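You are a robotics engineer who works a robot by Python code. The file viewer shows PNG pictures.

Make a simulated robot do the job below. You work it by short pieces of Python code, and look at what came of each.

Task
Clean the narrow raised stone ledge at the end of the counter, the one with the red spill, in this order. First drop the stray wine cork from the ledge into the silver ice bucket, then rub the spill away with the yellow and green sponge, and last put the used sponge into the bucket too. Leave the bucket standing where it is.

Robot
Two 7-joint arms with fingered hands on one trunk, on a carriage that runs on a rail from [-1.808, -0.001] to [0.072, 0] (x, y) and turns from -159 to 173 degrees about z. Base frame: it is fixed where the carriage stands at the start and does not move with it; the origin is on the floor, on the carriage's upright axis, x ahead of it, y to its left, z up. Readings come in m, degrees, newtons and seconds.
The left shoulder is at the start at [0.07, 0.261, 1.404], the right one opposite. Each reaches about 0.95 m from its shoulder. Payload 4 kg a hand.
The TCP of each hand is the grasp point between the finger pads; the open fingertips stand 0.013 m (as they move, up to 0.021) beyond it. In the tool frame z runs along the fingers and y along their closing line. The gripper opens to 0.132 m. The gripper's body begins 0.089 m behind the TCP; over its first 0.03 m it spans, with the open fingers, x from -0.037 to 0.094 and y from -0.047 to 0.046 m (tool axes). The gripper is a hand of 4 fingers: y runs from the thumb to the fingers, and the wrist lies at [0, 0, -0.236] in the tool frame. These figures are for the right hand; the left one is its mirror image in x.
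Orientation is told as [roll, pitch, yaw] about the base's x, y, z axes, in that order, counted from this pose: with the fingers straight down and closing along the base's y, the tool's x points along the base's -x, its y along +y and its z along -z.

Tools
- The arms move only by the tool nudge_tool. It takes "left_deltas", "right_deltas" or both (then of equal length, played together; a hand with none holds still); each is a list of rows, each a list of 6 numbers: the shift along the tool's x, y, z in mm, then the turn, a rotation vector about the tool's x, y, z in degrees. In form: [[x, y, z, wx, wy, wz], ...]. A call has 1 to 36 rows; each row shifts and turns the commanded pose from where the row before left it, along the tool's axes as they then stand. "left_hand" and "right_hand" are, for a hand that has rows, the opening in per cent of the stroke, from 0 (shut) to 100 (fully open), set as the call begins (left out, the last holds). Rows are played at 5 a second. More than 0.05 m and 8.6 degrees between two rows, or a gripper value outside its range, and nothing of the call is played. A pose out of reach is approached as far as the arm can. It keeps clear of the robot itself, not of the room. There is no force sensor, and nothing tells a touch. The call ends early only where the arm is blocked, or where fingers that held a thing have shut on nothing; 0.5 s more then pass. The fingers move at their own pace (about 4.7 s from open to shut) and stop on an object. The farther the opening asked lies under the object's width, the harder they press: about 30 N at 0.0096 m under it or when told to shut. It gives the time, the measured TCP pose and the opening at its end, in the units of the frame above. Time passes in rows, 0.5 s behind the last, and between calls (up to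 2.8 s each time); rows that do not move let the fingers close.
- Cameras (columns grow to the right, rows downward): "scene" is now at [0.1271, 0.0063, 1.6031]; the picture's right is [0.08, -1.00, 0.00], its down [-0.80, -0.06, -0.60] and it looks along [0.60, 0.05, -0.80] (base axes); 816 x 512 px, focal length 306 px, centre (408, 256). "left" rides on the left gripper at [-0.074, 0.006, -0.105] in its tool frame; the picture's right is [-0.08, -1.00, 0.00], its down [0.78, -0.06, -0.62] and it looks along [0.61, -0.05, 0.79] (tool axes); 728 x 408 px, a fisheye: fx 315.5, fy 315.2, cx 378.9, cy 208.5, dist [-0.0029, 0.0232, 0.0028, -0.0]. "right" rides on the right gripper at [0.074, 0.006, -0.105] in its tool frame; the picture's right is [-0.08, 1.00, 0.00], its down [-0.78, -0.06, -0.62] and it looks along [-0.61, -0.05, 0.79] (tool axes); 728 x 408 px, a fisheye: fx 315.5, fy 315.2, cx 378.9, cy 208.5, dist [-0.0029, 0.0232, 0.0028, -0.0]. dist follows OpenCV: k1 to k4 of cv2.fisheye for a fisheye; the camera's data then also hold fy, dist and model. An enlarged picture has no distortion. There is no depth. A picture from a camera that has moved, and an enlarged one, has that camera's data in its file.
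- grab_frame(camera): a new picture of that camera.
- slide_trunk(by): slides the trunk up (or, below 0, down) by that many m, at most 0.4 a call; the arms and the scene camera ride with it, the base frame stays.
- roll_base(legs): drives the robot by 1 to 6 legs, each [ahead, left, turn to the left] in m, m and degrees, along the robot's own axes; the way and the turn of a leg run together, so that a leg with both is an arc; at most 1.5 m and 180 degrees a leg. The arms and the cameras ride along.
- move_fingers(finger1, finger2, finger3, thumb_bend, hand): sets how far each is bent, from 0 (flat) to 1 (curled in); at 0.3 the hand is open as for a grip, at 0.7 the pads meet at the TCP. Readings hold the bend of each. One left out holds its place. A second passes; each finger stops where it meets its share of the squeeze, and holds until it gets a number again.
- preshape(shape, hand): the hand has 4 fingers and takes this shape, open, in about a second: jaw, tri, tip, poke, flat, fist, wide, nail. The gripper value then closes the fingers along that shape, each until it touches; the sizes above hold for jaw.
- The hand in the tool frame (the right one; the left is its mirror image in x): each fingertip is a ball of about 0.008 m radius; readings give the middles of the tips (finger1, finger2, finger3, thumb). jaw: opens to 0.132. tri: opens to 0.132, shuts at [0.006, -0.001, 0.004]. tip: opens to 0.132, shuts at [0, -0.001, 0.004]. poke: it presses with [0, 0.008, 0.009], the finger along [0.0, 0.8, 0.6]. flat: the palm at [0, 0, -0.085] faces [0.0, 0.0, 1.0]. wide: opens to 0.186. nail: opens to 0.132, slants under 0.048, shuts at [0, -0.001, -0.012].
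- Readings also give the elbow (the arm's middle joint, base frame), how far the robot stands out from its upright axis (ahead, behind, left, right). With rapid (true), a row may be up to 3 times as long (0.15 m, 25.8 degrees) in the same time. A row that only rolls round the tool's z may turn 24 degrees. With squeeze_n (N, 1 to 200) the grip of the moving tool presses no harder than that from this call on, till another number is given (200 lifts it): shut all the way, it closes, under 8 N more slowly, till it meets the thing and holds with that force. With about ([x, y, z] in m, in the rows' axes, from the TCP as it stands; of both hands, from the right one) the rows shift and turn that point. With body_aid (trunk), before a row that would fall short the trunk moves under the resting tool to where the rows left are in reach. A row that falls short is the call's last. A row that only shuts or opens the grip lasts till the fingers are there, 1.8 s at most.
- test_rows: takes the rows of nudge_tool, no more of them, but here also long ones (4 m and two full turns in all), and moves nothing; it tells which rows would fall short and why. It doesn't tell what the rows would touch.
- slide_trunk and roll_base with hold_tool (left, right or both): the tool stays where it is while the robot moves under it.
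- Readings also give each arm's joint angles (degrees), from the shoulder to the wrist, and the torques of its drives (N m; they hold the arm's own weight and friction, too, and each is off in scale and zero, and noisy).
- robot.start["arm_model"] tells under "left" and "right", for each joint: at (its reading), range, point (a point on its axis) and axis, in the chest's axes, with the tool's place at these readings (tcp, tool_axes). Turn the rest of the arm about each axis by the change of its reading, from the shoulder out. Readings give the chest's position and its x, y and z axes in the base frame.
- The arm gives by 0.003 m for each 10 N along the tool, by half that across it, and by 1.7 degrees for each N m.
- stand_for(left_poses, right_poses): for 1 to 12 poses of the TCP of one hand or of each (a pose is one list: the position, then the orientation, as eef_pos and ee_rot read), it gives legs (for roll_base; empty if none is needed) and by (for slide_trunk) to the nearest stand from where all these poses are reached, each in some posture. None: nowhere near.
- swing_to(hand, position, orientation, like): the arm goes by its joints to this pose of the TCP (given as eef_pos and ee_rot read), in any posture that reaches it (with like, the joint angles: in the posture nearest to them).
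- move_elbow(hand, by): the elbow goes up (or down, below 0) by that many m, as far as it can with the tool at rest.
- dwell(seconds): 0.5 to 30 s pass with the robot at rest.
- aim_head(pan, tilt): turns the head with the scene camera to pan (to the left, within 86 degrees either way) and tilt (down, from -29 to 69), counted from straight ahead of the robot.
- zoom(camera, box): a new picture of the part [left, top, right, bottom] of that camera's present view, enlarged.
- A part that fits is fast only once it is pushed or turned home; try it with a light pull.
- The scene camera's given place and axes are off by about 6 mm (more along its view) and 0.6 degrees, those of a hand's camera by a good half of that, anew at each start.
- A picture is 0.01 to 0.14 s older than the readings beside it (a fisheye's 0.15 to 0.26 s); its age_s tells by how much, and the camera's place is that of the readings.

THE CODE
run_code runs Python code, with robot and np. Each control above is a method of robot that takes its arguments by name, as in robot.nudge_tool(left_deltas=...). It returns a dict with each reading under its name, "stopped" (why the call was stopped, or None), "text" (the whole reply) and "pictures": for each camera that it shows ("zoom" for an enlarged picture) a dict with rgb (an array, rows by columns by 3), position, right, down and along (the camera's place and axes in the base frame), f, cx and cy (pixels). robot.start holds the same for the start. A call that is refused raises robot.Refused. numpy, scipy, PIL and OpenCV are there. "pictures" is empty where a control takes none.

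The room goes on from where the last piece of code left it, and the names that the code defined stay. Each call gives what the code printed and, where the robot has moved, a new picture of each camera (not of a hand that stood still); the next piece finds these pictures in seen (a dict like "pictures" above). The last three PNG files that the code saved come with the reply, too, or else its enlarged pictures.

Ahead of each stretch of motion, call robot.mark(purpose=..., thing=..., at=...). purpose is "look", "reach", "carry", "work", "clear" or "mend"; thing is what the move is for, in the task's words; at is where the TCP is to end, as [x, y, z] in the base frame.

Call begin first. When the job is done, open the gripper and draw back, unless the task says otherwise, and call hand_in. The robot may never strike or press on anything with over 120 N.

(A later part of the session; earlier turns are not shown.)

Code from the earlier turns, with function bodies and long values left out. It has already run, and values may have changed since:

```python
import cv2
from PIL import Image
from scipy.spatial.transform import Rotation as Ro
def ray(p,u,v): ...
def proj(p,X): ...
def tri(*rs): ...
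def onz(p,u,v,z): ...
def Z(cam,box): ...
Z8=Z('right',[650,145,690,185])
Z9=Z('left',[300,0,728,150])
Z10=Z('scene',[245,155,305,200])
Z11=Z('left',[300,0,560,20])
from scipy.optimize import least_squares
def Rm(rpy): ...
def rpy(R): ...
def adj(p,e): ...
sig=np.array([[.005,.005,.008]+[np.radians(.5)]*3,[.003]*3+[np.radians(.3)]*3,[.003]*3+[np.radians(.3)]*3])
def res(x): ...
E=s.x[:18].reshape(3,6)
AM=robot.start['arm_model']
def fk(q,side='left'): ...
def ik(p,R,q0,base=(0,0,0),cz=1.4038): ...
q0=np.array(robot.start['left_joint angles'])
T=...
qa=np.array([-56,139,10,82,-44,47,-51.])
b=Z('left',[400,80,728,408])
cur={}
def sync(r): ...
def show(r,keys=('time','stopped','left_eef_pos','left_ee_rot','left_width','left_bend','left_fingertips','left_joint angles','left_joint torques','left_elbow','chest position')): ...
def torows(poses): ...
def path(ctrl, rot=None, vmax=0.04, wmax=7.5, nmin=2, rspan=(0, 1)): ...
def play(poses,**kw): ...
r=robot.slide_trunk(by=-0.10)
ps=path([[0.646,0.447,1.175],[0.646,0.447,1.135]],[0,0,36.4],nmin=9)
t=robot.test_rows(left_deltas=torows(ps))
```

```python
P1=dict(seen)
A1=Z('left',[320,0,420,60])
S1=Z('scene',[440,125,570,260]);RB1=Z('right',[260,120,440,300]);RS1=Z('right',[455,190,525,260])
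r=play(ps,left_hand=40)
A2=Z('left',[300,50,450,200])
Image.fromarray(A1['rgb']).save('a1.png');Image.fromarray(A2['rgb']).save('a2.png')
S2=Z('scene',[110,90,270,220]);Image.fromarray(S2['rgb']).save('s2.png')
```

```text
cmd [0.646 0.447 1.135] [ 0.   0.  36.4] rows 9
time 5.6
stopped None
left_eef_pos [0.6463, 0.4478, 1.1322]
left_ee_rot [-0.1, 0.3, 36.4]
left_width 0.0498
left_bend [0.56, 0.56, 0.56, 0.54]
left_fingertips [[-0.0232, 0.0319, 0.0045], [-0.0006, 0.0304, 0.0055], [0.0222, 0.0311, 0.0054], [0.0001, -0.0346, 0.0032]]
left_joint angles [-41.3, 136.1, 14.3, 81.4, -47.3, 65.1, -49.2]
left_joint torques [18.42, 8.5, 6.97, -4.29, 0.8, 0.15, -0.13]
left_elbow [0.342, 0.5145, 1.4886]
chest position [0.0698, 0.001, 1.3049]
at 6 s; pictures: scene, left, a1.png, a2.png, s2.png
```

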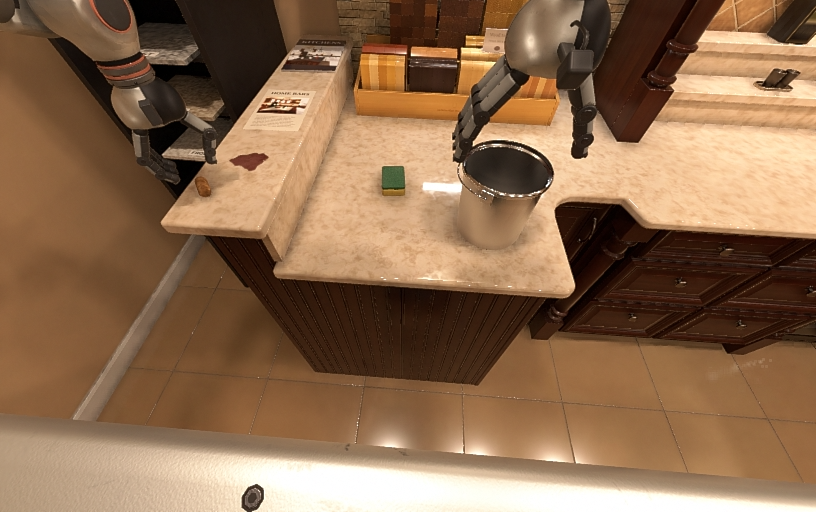

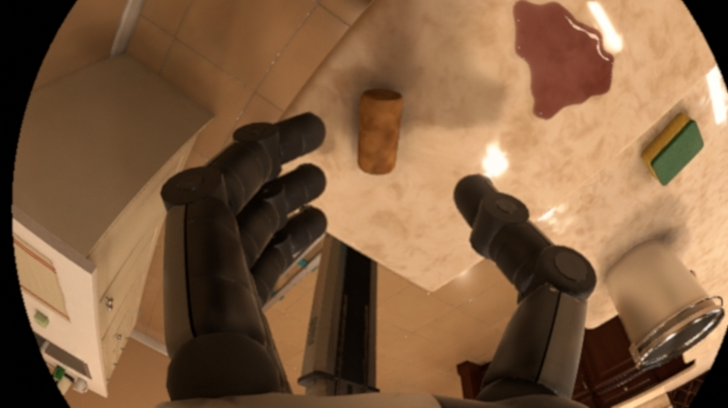

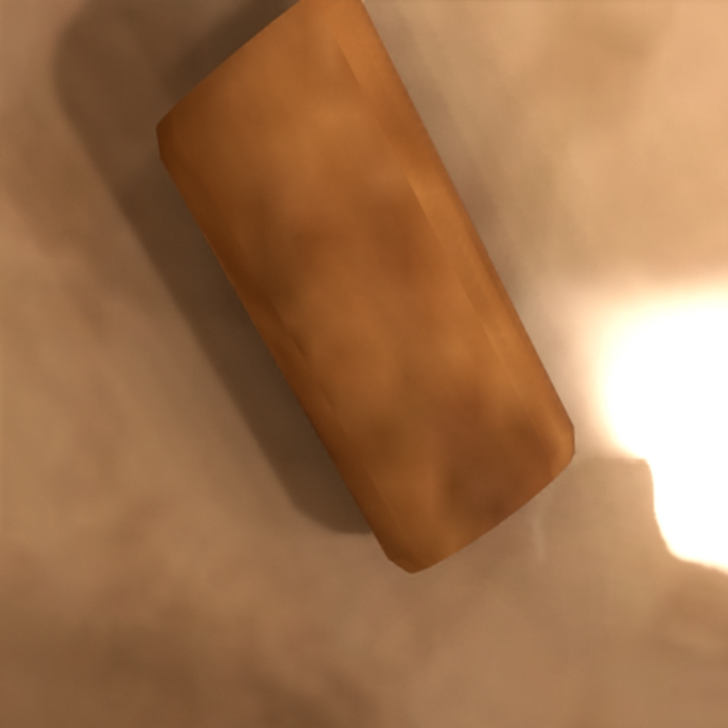

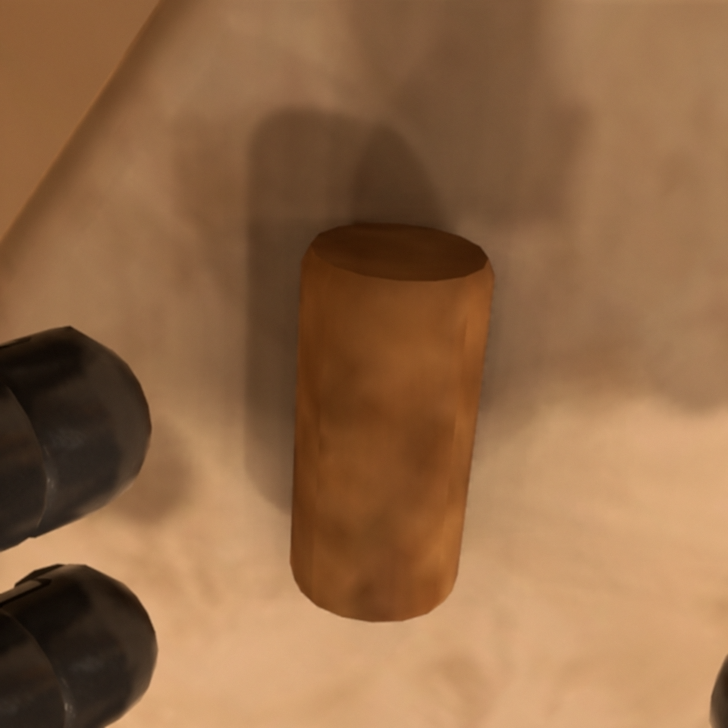

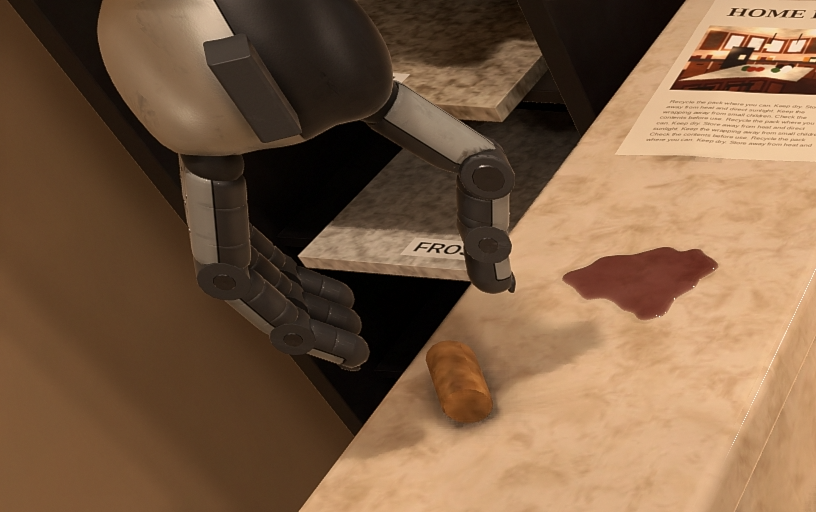

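```python
P2=dict(seen)
g=robot.grab_frame(camera='left');print(g['text'])
A3=Z('left',[440,0,640,160])
print(A2['position'],P2['left']['position'])
print('far end',tri(ray(A2,398,252),ray(Z11,168,73)),tri(ray(A2,398,252),ray(A1,250,38)))
print('mid',tri(ray(A2,385,425),ray(adj(S2,E[0]),460,381)),tri(ray(A2,385,425),ray(adj(Z8,E[1]),306,381)))
def projN(p,X):
    d=X-p['position'];x,y,z=d@p['right'],d@p['down'],d@p['along']
    if p.get('model')=='fisheye':
        r=np.hypot(x,y); t=np.arctan2(r,z); k=p['dist'];td=t*(1+k[0]*t**2+k[1]*t**4+k[2]*t**6+k[3]*t**8)
        return p['cx']+p['f']*td*x/r,p['cy']+p['fy']*td*y/r
    return p['cx']+p['f']*x/z,p['cy']+p.get('fy',p['f'])*y/z
def ortho(p,z,xr,yr,res=0.0005):
    xs=np.arange(xr[1],xr[0],-res);ys=np.arange(yr[1],yr[0],-res)
    X=np.stack([*np.meshgrid(xs,ys,indexing='ij'),np.full((len(xs),len(ys)),z)],-1)
    u,v=projN(p,X);return cv2.remap(p['rgb'],(u-.5).astype('f4'),(v-.5).astype('f4'),cv2.INTER_LINEAR),xs,ys
def red(im):
    im=im.astype(float);return (im[...,1]<0.58*im[...,0])&(im[...,2]>0.68*im[...,1])&(im[...,0]>60)
for z in (1.062,1.066,1.070,1.074):
    o=[]
    for p in (b,A3,adj(Z10,E[0]),adj(S2,E[0])):
        im,xs,ys=ortho(p,z,(0.69,0.84),(0.33,0.46));m=red(im);I,J=np.nonzero(m)
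        o.append((xs[I].min().round(4),xs[I].max().round(4),ys[J].min().round(4),ys[J].max().round(4)))
    print(z,np.array(o).tolist())
for z in (1.078,1.082):
    print(z,[onz(A2,*uv,z) for uv in [(303,265),(495,278),(290,560),(458,572),(398,252),(374,575)]])
ims=[ortho(p,1.069,(0.55,0.92),(0.27,0.52),0.0007)[0] for p in (b,A3,adj(S2,E[0]))]
Image.fromarray(np.hstack(ims)).save('o.png')
```

```text
taken
[0.7023 0.4964 1.2362] [0.7023 0.4964 1.2362]
far end (array([0.6645, 0.4602, 1.0727]), [0.0011, 0.0011]) (array([0.6644, 0.4606, 1.0723]), [0.0008, 0.0008])
mid (array([0.6489, 0.4493, 1.0785]), [0.0007, 0.0007]) (array([0.6477, 0.4504, 1.0789]), [0.001, 0.001])
1.062 [[0.7205, 0.774, 0.3585, 0.4385], [0.72, 0.7855, 0.3575, 0.4415], [0.7265, 0.791, 0.365, 0.448], [0.7275, 0.7915, 0.366, 0.4485]]
1.066 [[0.719, 0.772, 0.3595, 0.4385], [0.7195, 0.7835, 0.3605, 0.4425], [0.722, 0.786, 0.362, 0.445], [0.723, 0.786, 0.3625, 0.4445]]
1.07 [[0.7175, 0.77, 0.3605, 0.4385], [0.719, 0.7815, 0.364, 0.444], [0.7175, 0.781, 0.3595, 0.4415], [0.718, 0.7805, 0.3595, 0.4405]]
1.074 [[0.716, 0.768, 0.361, 0.439], [0.7185, 0.7795, 0.367, 0.445], [0.7135, 0.776, 0.357, 0.438], [0.713, 0.775, 0.356, 0.4365]]
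1.078 [array([0.6569, 0.4696, 1.078 ]), array([0.6703, 0.4519, 1.078 ]), array([0.6256, 0.4467, 1.078 ]), array([0.6388, 0.4286, 1.078 ]), array([0.6652, 0.4623, 1.078 ]), array([0.6312, 0.4368, 1.078 ])]
1.082 [array([0.6581, 0.4703, 1.082 ]), array([0.6711, 0.453 , 1.082 ]), array([0.6275, 0.448 , 1.082 ]), array([0.6404, 0.4303, 1.082 ]), array([0.6661, 0.4632, 1.082 ]), array([0.633 , 0.4383, 1.082 ])]
at 6 s; pictures: o.png
```

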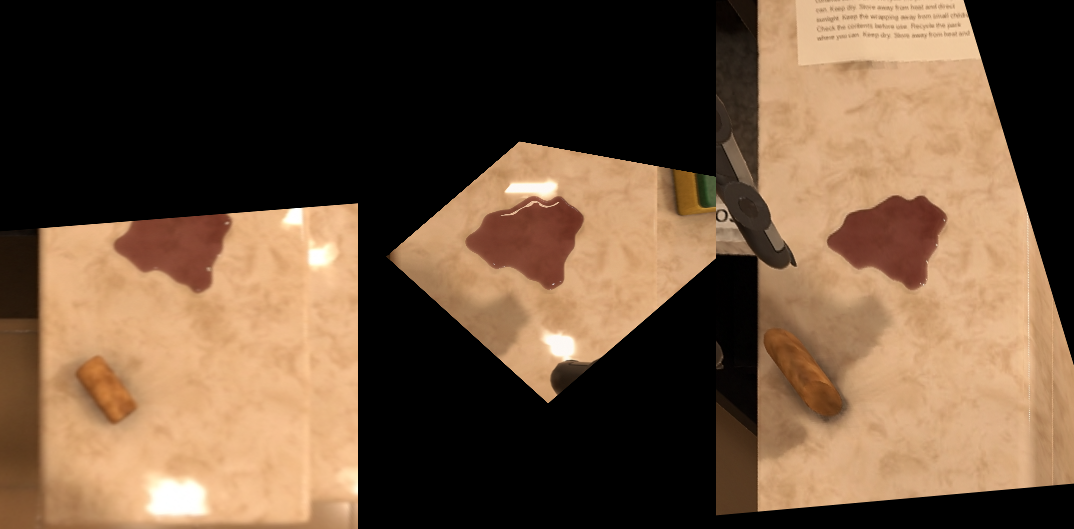

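```python
sync(r)
for tp in r['left_fingertips']: print(proj(A2,cur['p']+cur['R']@np.array(tp)).round(0))
robot.mark(purpose='reach',thing='wine cork',at=[0.647,0.450,1.083])
r=play(path([[0.647,0.450,1.10],[0.647,0.450,1.083]],[0,0,36.4],nmin=5))
r=play([(cur['p'],cur['R'])],left_hand=0,squeeze_n=10)
A4=Z('left',[280,100,480,280]);S3=Z('scene',[150,140,260,220])
```

```text
[ 33. 419.]
[ 70. 638.]
[ 77. 820.]
[742. 702.]
cmd [0.647 0.45  1.083] [ 0.   0.  36.4] rows 5
time 6.9
stopped None
left_eef_pos [0.6454, 0.4501, 1.0844]
left_ee_rot [0.2, -0.2, 36.4]
left_width 0.0522
left_bend [0.54, 0.54, 0.54, 0.54]
left_fingertips [[-0.0229, 0.0337, 0.0044], [0.0001, 0.0343, 0.0048], [0.0229, 0.0343, 0.004], [-0.0003, -0.0364, 0.0027]]
left_joint angles [-46.0, 135.7, 13.9, 82.3, -48.9, 59.2, -48.3]
left_joint torques [19.19, 8.35, 6.92, -4.14, 0.67, 0.14, -0.14]
left_elbow [0.3568, 0.5152, 1.473]
chest position [0.0699, 0.001, 1.3049]
cmd [0.647 0.45  1.083] [ 0.   0.  36.4] rows 1
time 9.2
stopped None
left_eef_pos [0.6451, 0.45, 1.0849]
left_ee_rot [0.3, -0.3, 36.3]
left_width 0.0204
left_bend [0.65, 0.65, 0.65, 0.63]
left_fingertips [[-0.0226, 0.0157, 0.0046], [-0.0001, 0.0163, 0.0054], [0.0227, 0.0161, 0.0052], [-0.0005, -0.0207, 0.0028]]
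left_joint angles [-46.0, 135.7, 13.9, 82.3, -48.9, 59.2, -48.3]
left_joint torques [18.51, 8.67, 6.42, -4.07, 0.8, 0.04, -0.04]
left_elbow [0.3568, 0.5152, 1.473]
chest position [0.0696, 0.0009, 1.3049]
at 9 s; pictures: scene, left, 035_zoom.png, 036_zoom.png
```

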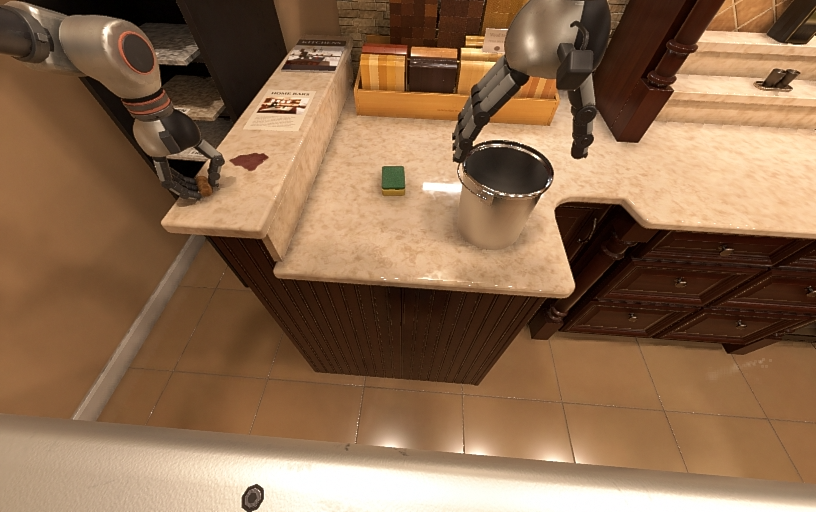

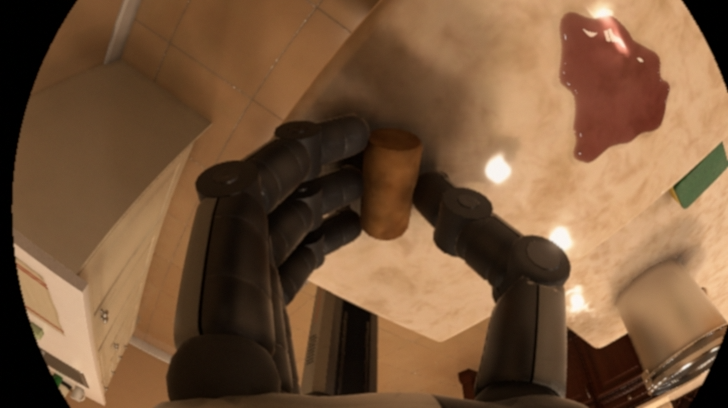

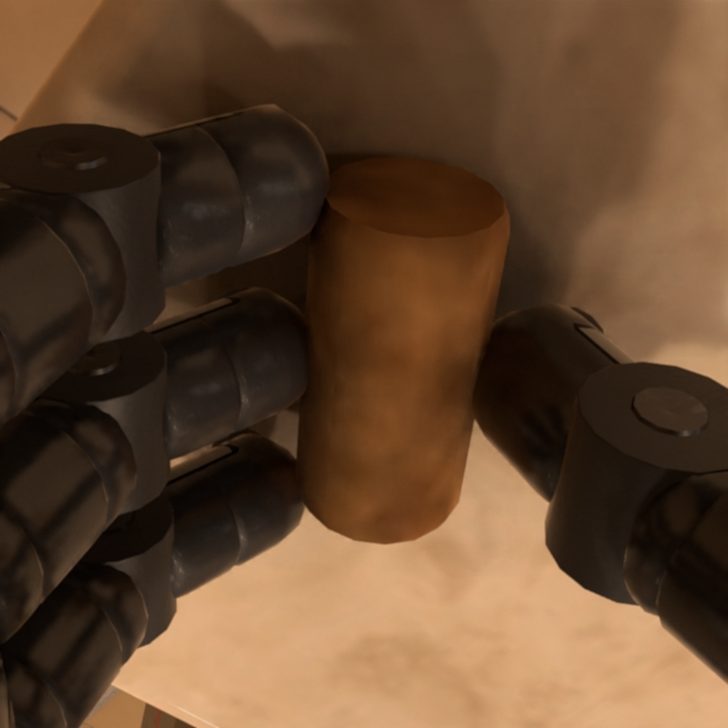

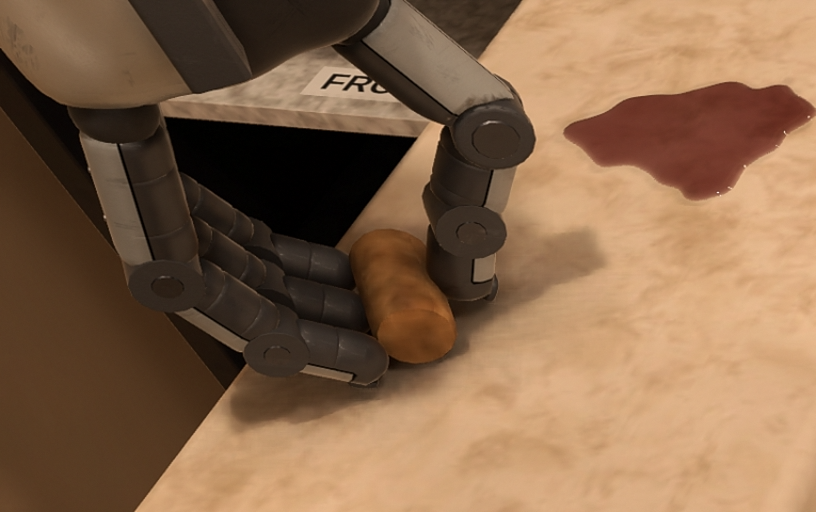

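```python
def circ(p,c,rad):
    im=p['rgb'].copy()
    for t in np.linspace(0,2*np.pi,60):
        u,v=proj(p,[c[0]+rad*np.cos(t),c[1]+rad*np.sin(t),c[2]]);cv2.circle(im,(int(u),int(v)),2,(0,255,0),-1)
    return im
Bc=[0.732,-0.167,1.115]
A5=Z('left',[590,210,728,380])
A6=Z('left',[540,0,690,170])
Image.fromarray(circ(adj(RB1,E[1]),Bc,0.091)).save('b1.png');Image.fromarray(circ(adj(S1,E[0]),Bc,0.091)).save('b2.png');Image.fromarray(circ(A5,Bc,0.091)).save('b3.png')
```

```text
at 9 s; pictures: b1.png, b2.png, b3.png
```

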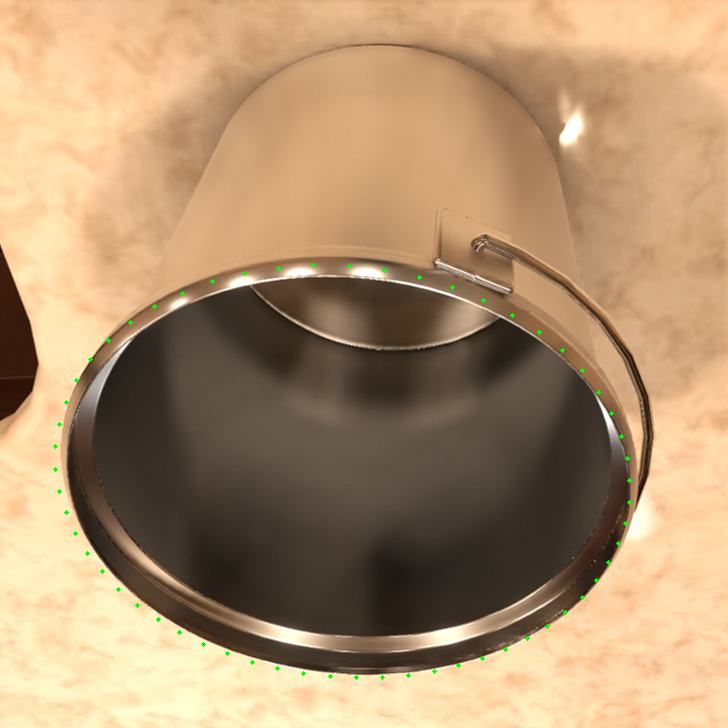

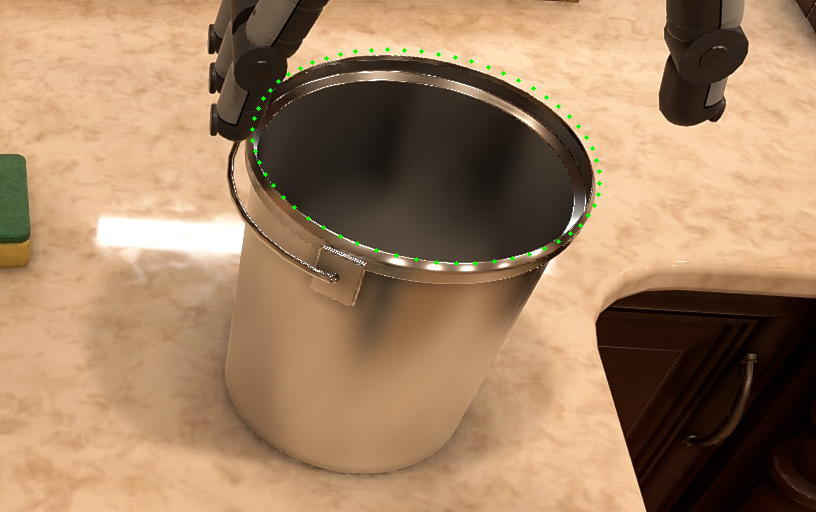

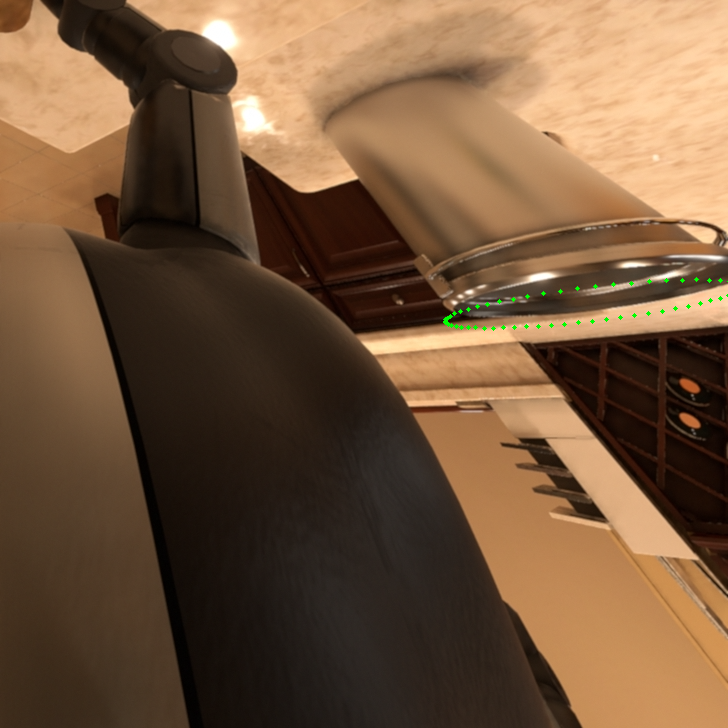

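```python
robot.mark(purpose='carry',thing='wine cork',at=[0.735,-0.166,1.08])
r=play(path([[0.647,0.450,1.14],[0.589,0.449,1.17]],nmin=5))
if not r['stopped'] and r['left_width']>0.015:
    r=robot.roll_base(legs=[[0,0,-55]]);show(r);print(r['robot x, y, heading'],r['chest axes']);sync(r)
```

```text
cmd [0.589 0.449 1.17 ] [ 0.   0.  36.4] rows 5
time 10.8
stopped None
left_eef_pos [0.5884, 0.4473, 1.1707]
left_ee_rot [0.3, -0.3, 36.3]
left_width 0.0204
left_bend [0.65, 0.65, 0.65, 0.63]
left_fingertips [[-0.0226, 0.0157, 0.0046], [-0.0001, 0.0163, 0.0054], [0.0227, 0.0161, 0.0052], [-0.0005, -0.0207, 0.0028]]
left_joint angles [-27.5, 132.1, 9.1, 92.7, -51.9, 67.5, -44.7]
left_joint torques [14.32, 11.4, 7.5, -4.11, 0.92, 0.31, -0.24]
left_elbow [0.2835, 0.535, 1.5165]
chest position [0.0702, 0.0009, 1.3049]
time 13.2
stopped stopped in leg 1: the held thing left the tool; the commanded pose is now the measured one
left_eef_pos [0.6579, 0.3482, 1.1718]
left_ee_rot [0.5, -0.4, 26.3]
left_width 0.0003
left_bend [0.73, 0.7, 0.74, 0.71]
left_fingertips [[-0.0224, 0.0002, 0.0032], [0.0003, 0.0072, 0.0061], [0.0225, -0.0013, 0.0024], [0.0005, -0.0044, 0.002]]
left_joint angles [-27.6, 132.1, 9.2, 92.7, -51.8, 67.5, -44.7]
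left_joint torques [14.3, 10.57, 6.47, -4.12, 0.74, 0.14, -0.08]
left_elbow [0.3725, 0.4887, 1.5171]
chest position [0.0686, -0.0048, 1.3048]
[0.0709, -0.0073, -9.8] [[0.9851, -0.1722, -0.0006], [0.1722, 0.985, 0.0034], [0.0, -0.0035, 1.0]]
at 13 s; pictures: scene, right, left
```

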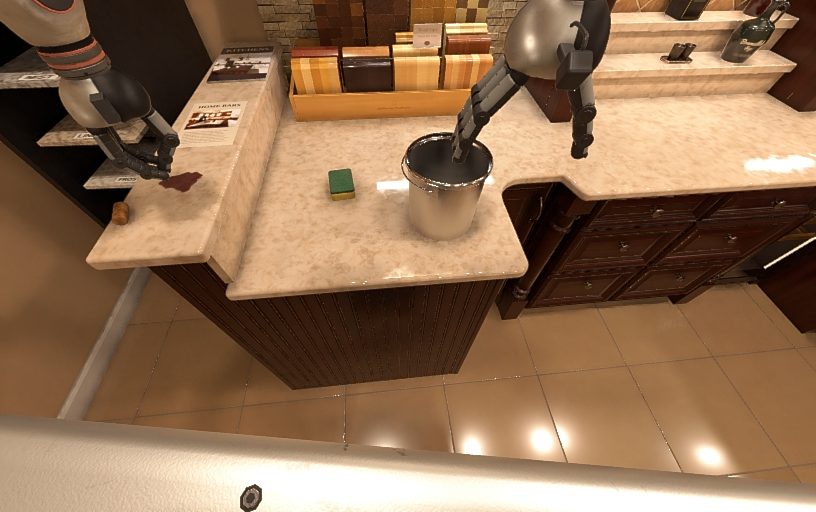

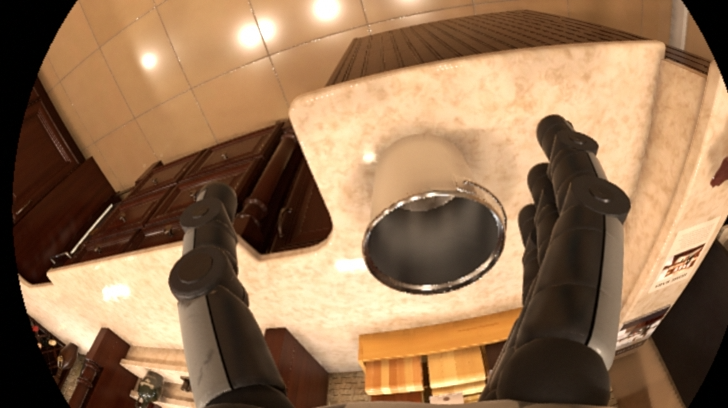

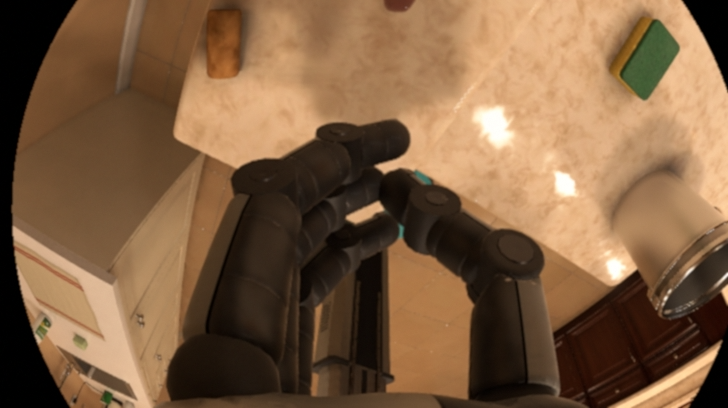

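```python
P3=dict(seen)
pg=np.array([0.6451,0.45,1.0849]);Rg=Rm([0.3,-0.3,36.3])
s3=adj(S3,E[0])
for nm,tp in zip('123t',[[-0.0226,0.0157,0.0046],[-0.0001,0.0163,0.0054],[0.0227,0.0161,0.0052],[-0.0005,-0.0207,0.0028]]):
    X=pg+Rg@np.array(tp);print(nm,proj(A4,X).round(0),proj(s3,X).round(0))
X,e=tri(ray(A4,396,362),ray(s3,402,296));print('cork',X,e,(Rg.T@(X-pg)).round(4))
X,e=tri(ray(A4,256,485),ray(s3,364,359));print('f3',X,e,(Rg.T@(X-pg)).round(4))
X,e=tri(ray(A4,543,372),ray(s3,462,275));print('th',X,e,(Rg.T@(X-pg)).round(4))
def ang(p,a,b): return np.arccos(ray(p,*a)[1]@ray(p,*b)[1])
print('dia before',ang(A2,(296,420),(477,430))*np.linalg.norm(A2['position']-[0.648,0.449,1.078]),'ang in grip',ang(A4,(306,355),(482,370)))
B1=Z('left',[165,0,285,110]);B2=Z('scene',[90,185,160,240])
print('now',tri(ray(P3['left'],224,44),ray(adj(P3['scene'],E[0]),120.5,213)))
```

```text
1 [220. 197.] [316. 279.]
2 [216. 362.] [329. 323.]
3 [218. 502.] [342. 366.]
t [516. 391.] [450. 276.]
cork [0.65   0.4466 1.0795] [0.0001, 0.0001] [-0.0019 -0.0057  0.0054]
f3 [0.6221 0.4465 1.0781] [0.0004, 0.0004] [0.0206 0.0108 0.0067]
th [0.6609 0.432  1.0799] [0.0001, 0.0001] [-0.0021 -0.0239  0.0049]
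dia before 0.022466036932449297 ang in grip 0.1651725452674467
now (array([0.6534, 0.4639, 1.0815]), [0.0031, 0.0031])
at 13 s; pictures: 043_zoom.png, 044_zoom.png
```

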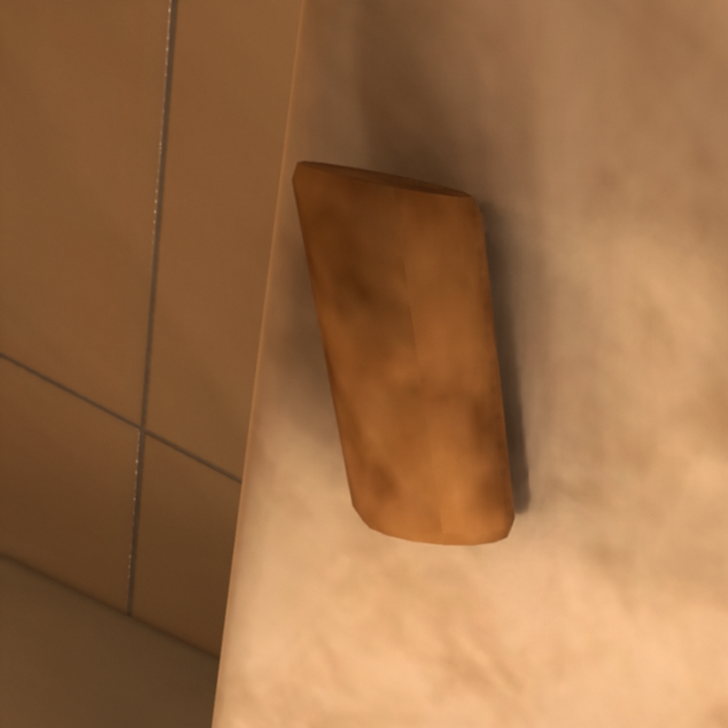

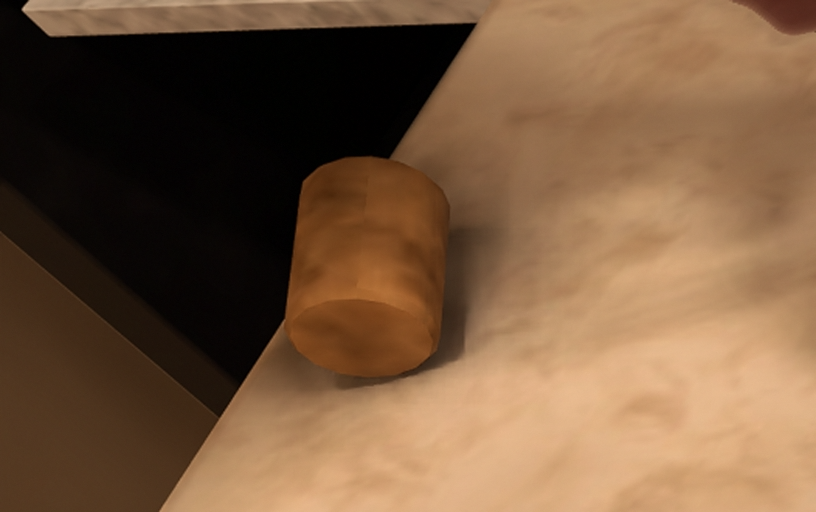

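```python
import glob
print(sorted(glob.glob('*.png'))[20:])
print(r['text'])
for z in (1.076,1.080):
    c=[onz(B1,*uv,z) for uv in [(292,170),(484,205),(354,512),(515,525)]];print(c,np.mean(c,0).round(4))
    a=(c[0]+c[1])/2-(c[2]+c[3])/2; print('len',np.linalg.norm(a),'yaw',np.degrees(np.arctan2(a[1],a[0])),'dia',np.linalg.norm(c[0]-c[1]),np.linalg.norm(c[2]-c[3]))
print('edge',onz(B1,303,0,1.063),onz(B1,214,728,1.063))
```

```text
[]
time: 13.2
left_eef_pos: [0.6579, 0.3482, 1.1718]
left_ee_rot: [0.5, -0.4, 26.3]
left_width: 0.0003
left_shape: jaw
left_bend: [0.73, 0.7, 0.74, 0.71]
left_fingertips: [[-0.0224, 0.0002, 0.0032], [0.0003, 0.0072, 0.0061], [0.0225, -0.0013, 0.0024], [0.0005, -0.0044, 0.002]]
left_joint angles: [-27.6, 132.1, 9.2, 92.7, -51.8, 67.5, -44.7]
left_joint torques: [14.3, 10.57, 6.47, -4.12, 0.74, 0.14, -0.08]
left_elbow: [0.3725, 0.4887, 1.5171]
right_eef_pos: [0.5156, -0.1934, 1.2778]
right_ee_rot: [0.2, 0.1, -9.9]
right_width: 0.1321
right_shape: jaw
right_bend: [0.3, 0.3, 0.3, 0.3]
right_fingertips: [[0.023, 0.0742, 0.0048], [-0.0004, 0.074, 0.0053], [-0.0234, 0.0743, 0.0049], [0.0001, -0.075, 0.0034]]
right_joint angles: [109.8, 31.2, -75.9, 116.4, 116.7, -103.2, 0.5]
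right_joint torques: [16.75, -2.46, 7.67, -2.7, -0.59, 0.06, -0.1]
right_elbow: [0.3717, -0.4885, 1.4268]
trunk travel left (down, up): [-0.782, 0.158]
robot x, y, heading: [0.0709, -0.0073, -9.8]
stands out: [0.602, 2.077, 0.604, 0.504]
chest position: [0.0686, -0.0048, 1.3048]
chest axes: [[0.9851, -0.1722, -0.0006], [0.1722, 0.985, 0.0034], [0.0, -0.0035, 1.0]]
head pan, tilt: [4.6, 53.3]
stopped in leg 1: the held thing left the tool; the commanded pose is now the measured one
[array([0.6692, 0.4829, 1.076 ]), array([0.6789, 0.459 , 1.076 ]), array([0.6277, 0.4681, 1.076 ]), array([0.6392, 0.4451, 1.076 ])] [0.6538 0.4638 1.076 ]
len 0.04306138060954382 yaw 19.465867008352404 dia 0.025793410011086117 0.02571478174124758
[array([0.6702, 0.4809, 1.08  ]), array([0.6798, 0.4575, 1.08  ]), array([0.6296, 0.4664, 1.08  ]), array([0.6409, 0.4439, 1.08  ])] [0.6551 0.4622 1.08  ]
len 0.04215999288424983 yaw 19.466419304739716 dia 0.025292686690029546 0.025178165143631852
edge [0.6863 0.4906 1.063 ] [0.5674 0.4903 1.063 ]
at 13 s; pictures: none, as the robot has not moved
```

```python
B3=Z('left',[200,0,560,60]);B4=Z('left',[170,0,400,150])
views={'Z11':Z11,'Z9':Z9,'P1':P1['left'],'P2':P2['left'],'A3':A3,'A6':A6,'B3':B3,'B4':B4,'P3':P3['left']}
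z0=1.064;res_=0.0005
def hp(im):
    g=np.log(cv2.cvtColor(im,cv2.COLOR_RGB2GRAY).astype('f4')+5);return cv2.GaussianBlur(g,(0,0),1.5)-cv2.GaussianBlur(g,(0,0),8)
O={}
for k,p in views.items():
    im,xs,ys=ortho(p,z0,(0.55,0.88),(0.30,0.50),res_);O[k]=(im,hp(im),im.sum(2)>0)
Image.fromarray(np.vstack([np.hstack([O[k][0] for k in list(O)[:4]]),np.hstack([O[k][0] for k in list(O)[4:8]])])).save('o.png')
F1=Z('left',[320,100,460,270]);Image.fromarray(F1['rgb']).save('f1.png')
```

```text
at 13 s; pictures: o.png, f1.png
```

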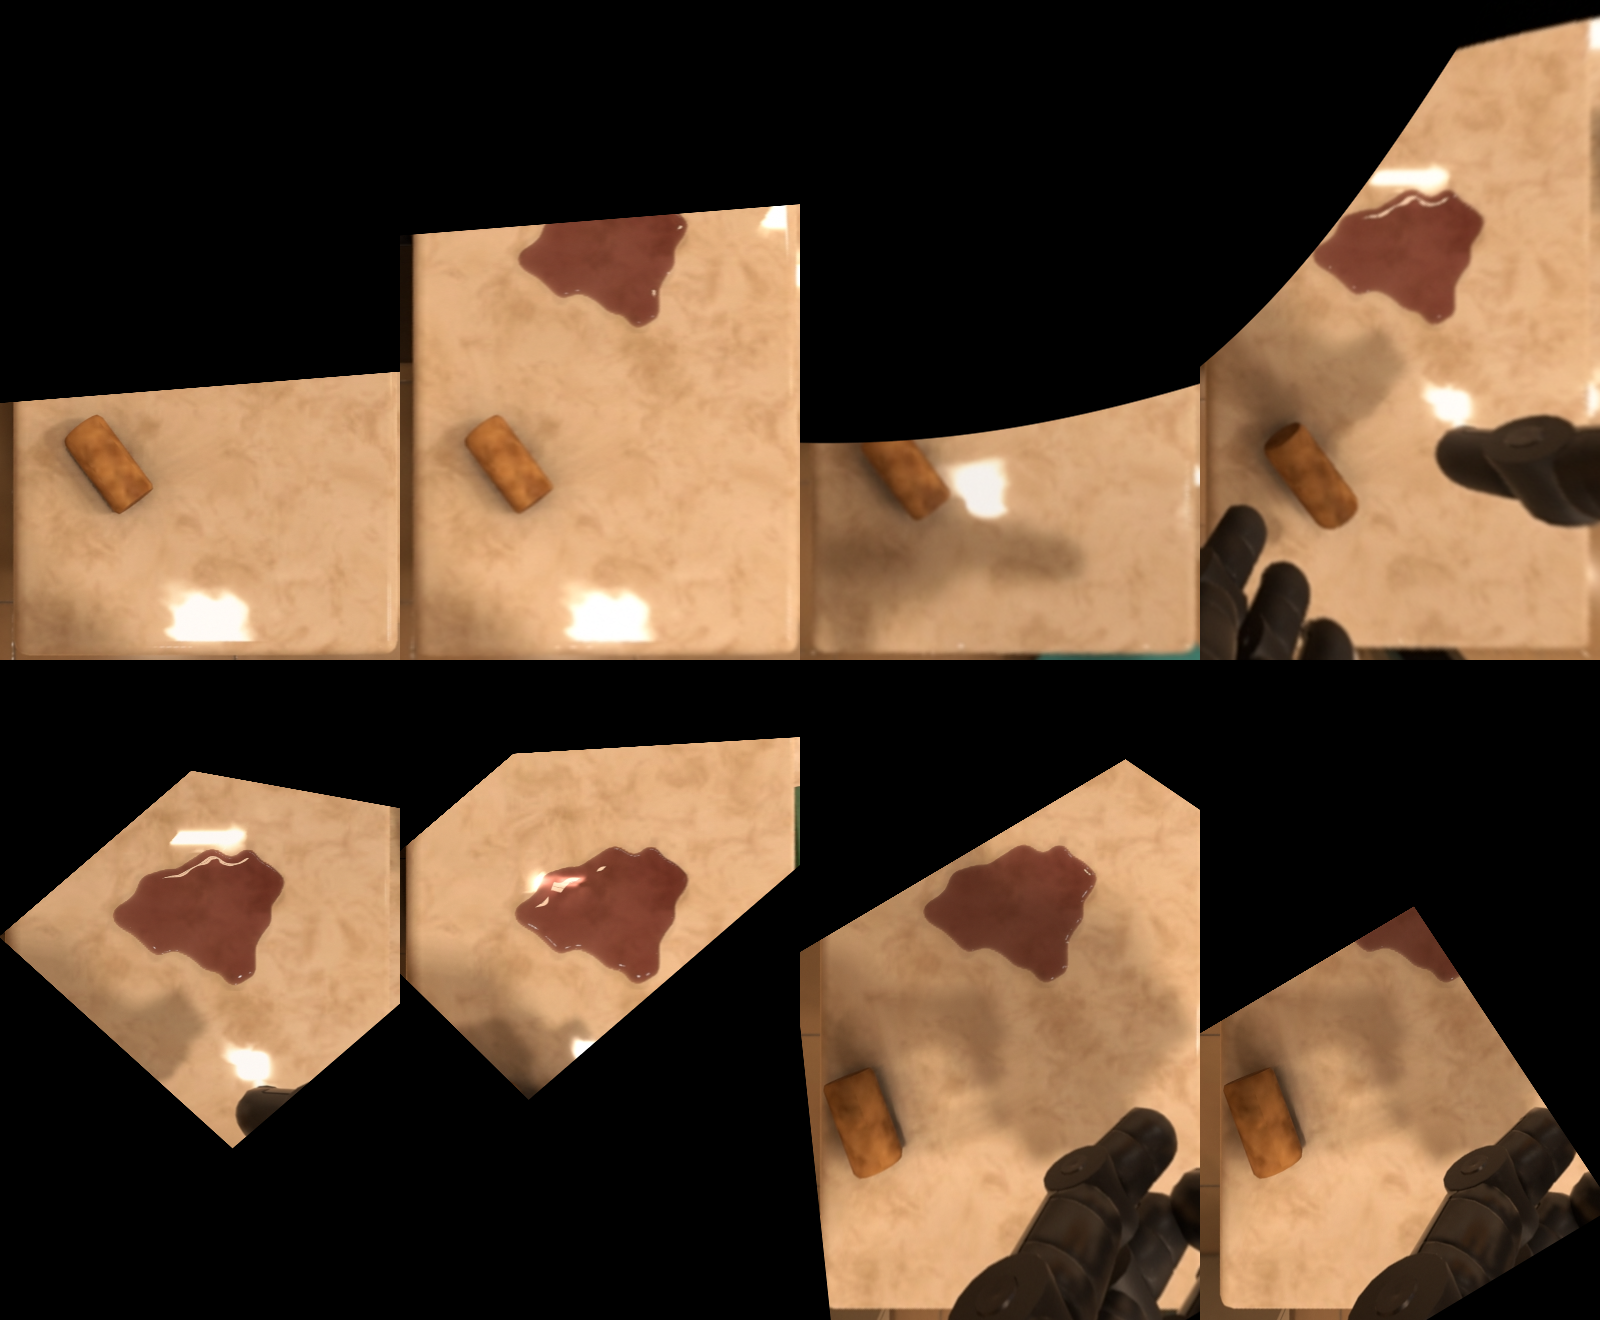

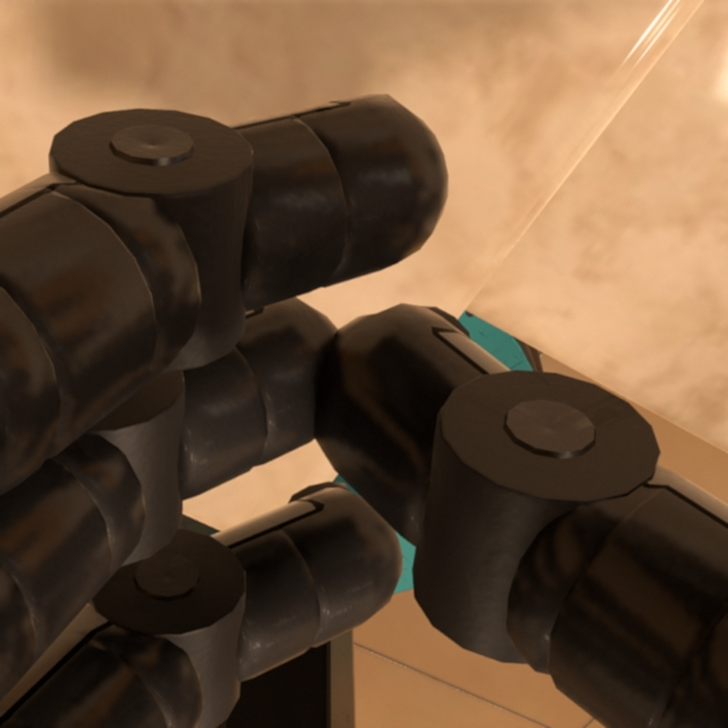

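```python
pose_of={'Z9':0,'Z11':0,'P1':1,'P2':2,'A3':2,'A6':3,'B3':4}
M=[];H=20;Sr=14
def okpatch(k,i,j,h):
    im,g,m=O[k]
    if i-h<0 or j-h<0 or i+h>=g.shape[0] or j+h>=g.shape[1]: return False
    s_=im[i-h:i+h,j-h:j+h];return m[i-h:i+h,j-h:j+h].all() and s_[...,2].max()<200 and s_[...,0].min()>85
for ka,kb in [('Z9','A3'),('Z9','A6'),('Z9','P2'),('Z11','P1'),('Z11','P2'),('Z9','B3'),('A3','A6'),('A3','B3'),('A6','B3'),('P1','P2')]:
    n=0
    for i in range(40,640,20):
        for j in range(50,350,20):
            if 390<i<550 and j<185: continue
            if not(okpatch(ka,i,j,H+6) and okpatch(kb,i,j,H+Sr)): continue
            c=cv2.matchTemplate(O[kb][1][i-H-Sr:i+H+Sr,j-H-Sr:j+H+Sr],O[ka][1][i-H:i+H,j-H:j+H],cv2.TM_CCOEFF_NORMED)
            _,mx,_,(a_,b_)=cv2.minMaxLoc(c)
            if mx<0.8 or a_ in(0,2*Sr) or b_ in(0,2*Sr): continue
            sp=lambda l,m,r_:0.5*(l-r_)/(l-2*m+r_)
            dj=a_-Sr+sp(*c[b_,a_-1:a_+2]);di=b_-Sr+sp(*c[b_-1:b_+2,a_])
            Xa=np.array([xs[i],ys[j],z0]);Xb=Xa-np.array([di,dj,0])*res_
            def loc(k,X):
                p=views[k];d=X-p['position'];d/=np.linalg.norm(d);return np.c_[p['right'],p['down'],p['along']].T@d
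            M.append((ka,loc(ka,Xa),kb,loc(kb,Xb)));n+=1
    print(ka,kb,n)
p3=np.array(r['left_eef_pos']);R3=Rm(r['left_ee_rot']);t3=np.array(r['left_fingertips'])
tg=np.array([[-0.0226,0.0157,0.0046],[-0.0001,0.0163,0.0054],[0.0227,0.0161,0.0052],[-0.0005,-0.0207,0.0028]])
FT=[(A4,pg+Rg@tg[i],uv) for i,uv in enumerate([(257,177),(246,353),(244,491),(541,371)])]+[(F1,p3+R3@t3[i],uv) for i,uv in [(0,(363,182)),(2,(332,557)),(3,(394,384))]]
for p,X,uv in FT: print(proj(p,X).round(0),uv)
def solve(wf):
    def f(x):
        z=x[0];e=x[1:7];D=x[7:].reshape(5,6);out=list(e/sig[2])
        for k in range(5): out+=list(D[k]/np.array(([.001]*3 if k<4 else [.004,.004,.001])+[np.radians(.12)]*3))
        V={k:adj(views[k],e+D[pose_of[k]]) for k in pose_of};Bm={k:np.c_[p['right'],p['down'],p['along']] for k,p in V.items()}
        def hit(k,l):
            d=Bm[k]@l;o=V[k]['position'];return (o+d*(z-o[2])/d[2])[:2]
        for ka,la,kb,lb in M: out+=list((hit(ka,la)-hit(kb,lb))/0.0004)
        for p,X,uv in FT:
            o,d=ray(adj(p,e),*uv);out+=list(wf*np.cross(X-o,d)/0.0012)
        return np.array(out)
    s=least_squares(f,np.r_[z0,np.zeros(36)],x_scale=0.002,loss='soft_l1')
    print('z',s.x[0].round(4),'+-',np.sqrt(np.linalg.inv(s.jac.T@s.jac)[0,0]).round(4),(s.x[1:4]*1000).round(1),np.degrees(s.x[4:7]).round(2),s.cost);print((s.x[7:].reshape(5,6)[:,:3]*1000).round(1));return s.x
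xa=solve(0);xb=solve(1)
```

```text
Z9 A3 43
Z9 A6 26
Z9 P2 80
Z11 P1 40
Z11 P2 26
Z9 B3 102
A3 A6 38
A3 B3 68
A6 B3 43
P1 P2 19
[220. 197.] (257, 177)
[216. 362.] (246, 353)
[218. 502.] (244, 491)
[516. 391.] (541, 371)
[321. 192.] (363, 182)
[302. 563.] (332, 557)
[348. 407.] (394, 384)
z 1.0696 +- 0.0035 [-5.   0.5  0.4] [-0.21 -0.11 -0.23] 125.75820926765292
[[-0.3 -0.9 -0.4]
 [ 0.1 -0.1  0.7]
 [ 0.5  0.6 -0.7]
 [-0.4  0.5 -0.2]
 [-7.6 -3.3  0.8]]
z 1.0697 +- 0.0024 [-3.6  1.   0.3] [-0.18 -0.1  -0.23] 127.55659743895427
[[-0.3 -1.  -0.7]
 [ 0.1 -0.4  0.4]
 [ 0.4  0.8 -0.6]
 [-0.5  0.7 -0. ]
 [-7.5 -3.2  0.9]]
at 13 s; pictures: none, as the robot has not moved
```

```python
EL=xb[1:7];D=xb[7:].reshape(5,6)
print(P3['left']['position'],B3['position'],robot.grab_frame(camera='left')['pictures']['left']['position'])
def cyl(p,l1,l2,r1,r2,rad):
    o=p['position'];d=[ray(p,*x)[1] for x in (l1,l2,r1,r2)]
    n1=np.cross(d[0],d[1]);n2=np.cross(d[2],d[3]);n1/=np.linalg.norm(n1);n2/=np.linalg.norm(n2)
    m=sum(d)/4
    n1*=np.sign(n1@m);n2*=np.sign(n2@m);ax=np.cross(n1,n2);ax/=np.linalg.norm(ax)
    X=o+np.linalg.solve(np.array([n1,n2,np.cross(m,n1-n2)]),[rad,rad,0]);return X.round(4),ax.round(3)
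for rad in (0.0105,0.011,0.0115,0.012):
    a_=cyl(adj(A2,EL+D[2]),(301,275),(290,558),(494,285),(458,570),rad)
    g_=cyl(adj(A4,EL),(311,240),(298,480),(508,235),(461,495),rad)
    n_=cyl(adj(B1,EL+D[4]),(293,182),(352,505),(484,215),(514,515),rad)
    z_=cyl(adj(A1,EL+D[1]),(160,160),(388,560),(365,5),(574,428),rad)
    print(rad,'first',z_,'before',a_,'\n   grip',g_,(Rg.T@(g_[0]-pg)).round(4),'now',n_)
for z in (1.080,):
    c=[onz(adj(B1,EL+D[4]),*uv,z) for uv in [(292,170),(484,205),(354,512),(515,525)]];print(np.mean(c,0).round(4))
print(onz(adj(B2,E[0]),368,266,1.08))
```

```text
[0.7217 0.3843 1.2769] [0.7217 0.3843 1.2769] [0.7217 0.3843 1.2769]
0.0105 first (array([0.6449, 0.4508, 1.0941]), array([0.804, 0.594, 0.038])) before (array([0.6476, 0.454 , 1.089 ]), array([ 0.803,  0.596, -0.008])) 
   grip (array([0.6485, 0.4508, 1.0849]), array([0.804, 0.595, 0.003])) [-0.0032 -0.0014  0.    ] now (array([0.6542, 0.4665, 1.0923]), array([0.945, 0.325, 0.029]))
0.011 first (array([0.6442, 0.451 , 1.0839]), array([0.804, 0.594, 0.038])) before (array([0.6451, 0.4519, 1.0819]), array([ 0.803,  0.596, -0.008])) 
   grip (array([0.6461, 0.4485, 1.08  ]), array([0.804, 0.595, 0.003])) [ 0.0001 -0.0018  0.0049] now (array([0.6512, 0.47  , 1.0836]), array([0.945, 0.325, 0.029]))
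0.0115 first (array([0.6434, 0.4512, 1.0737]), array([0.804, 0.594, 0.038])) before (array([0.6427, 0.4498, 1.0748]), array([ 0.803,  0.596, -0.008])) 
   grip (array([0.6436, 0.4462, 1.075 ]), array([0.804, 0.595, 0.003])) [ 0.0035 -0.0022  0.0099] now (array([0.6483, 0.4734, 1.0749]), array([0.945, 0.325, 0.029]))
0.012 first (array([0.6427, 0.4515, 1.0635]), array([0.804, 0.594, 0.038])) before (array([0.6402, 0.4477, 1.0677]), array([ 0.803,  0.596, -0.008])) 
   grip (array([0.6412, 0.4438, 1.0701]), array([0.804, 0.595, 0.003])) [ 0.0069 -0.0028  0.0147] now (array([0.6453, 0.4769, 1.0662]), array([0.945, 0.325, 0.029]))
[0.6496 0.4715 1.08  ]
[0.6536 0.4685 1.08  ]
at 13 s; pictures: none, as the robot has not moved
```

```python
for X in ([0.6485,0.4508,1.0849],[0.6461,0.4485,1.08],[0.6436,0.4462,1.075]):
    X=np.array(X);ax=np.array([0.804,0.595,0]);print(X,proj(s3,X).round(0),proj(s3,X-0.022*ax).round(0),proj(s3,X+0.022*ax).round(0))
im=S3['rgb'][200:410,240:540];im=cv2.resize(im,None,fx=4,fy=4,interpolation=cv2.INTER_CUBIC)
im=(255*(im/255.)**0.6).astype('u1')
for t in tg:
    u,v=proj(s3,pg+Rg@t)+[22,-3];cv2.circle(im,(int((u-240)*4),int((v-200)*4)),int(4*s3['f']*0.008/((pg-s3['position'])@s3['along'])),(0,255,0),1)
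Image.fromarray(im).save('c.png')
```

```text
[0.6485 0.4508 1.0849] [378. 285.] [392. 325.] [365. 246.]
[0.6461 0.4485 1.08  ] [390. 302.] [404. 343.] [376. 263.]
[0.6436 0.4462 1.075 ] [401. 320.] [416. 361.] [388. 281.]
at 13 s; pictures: c.png
```

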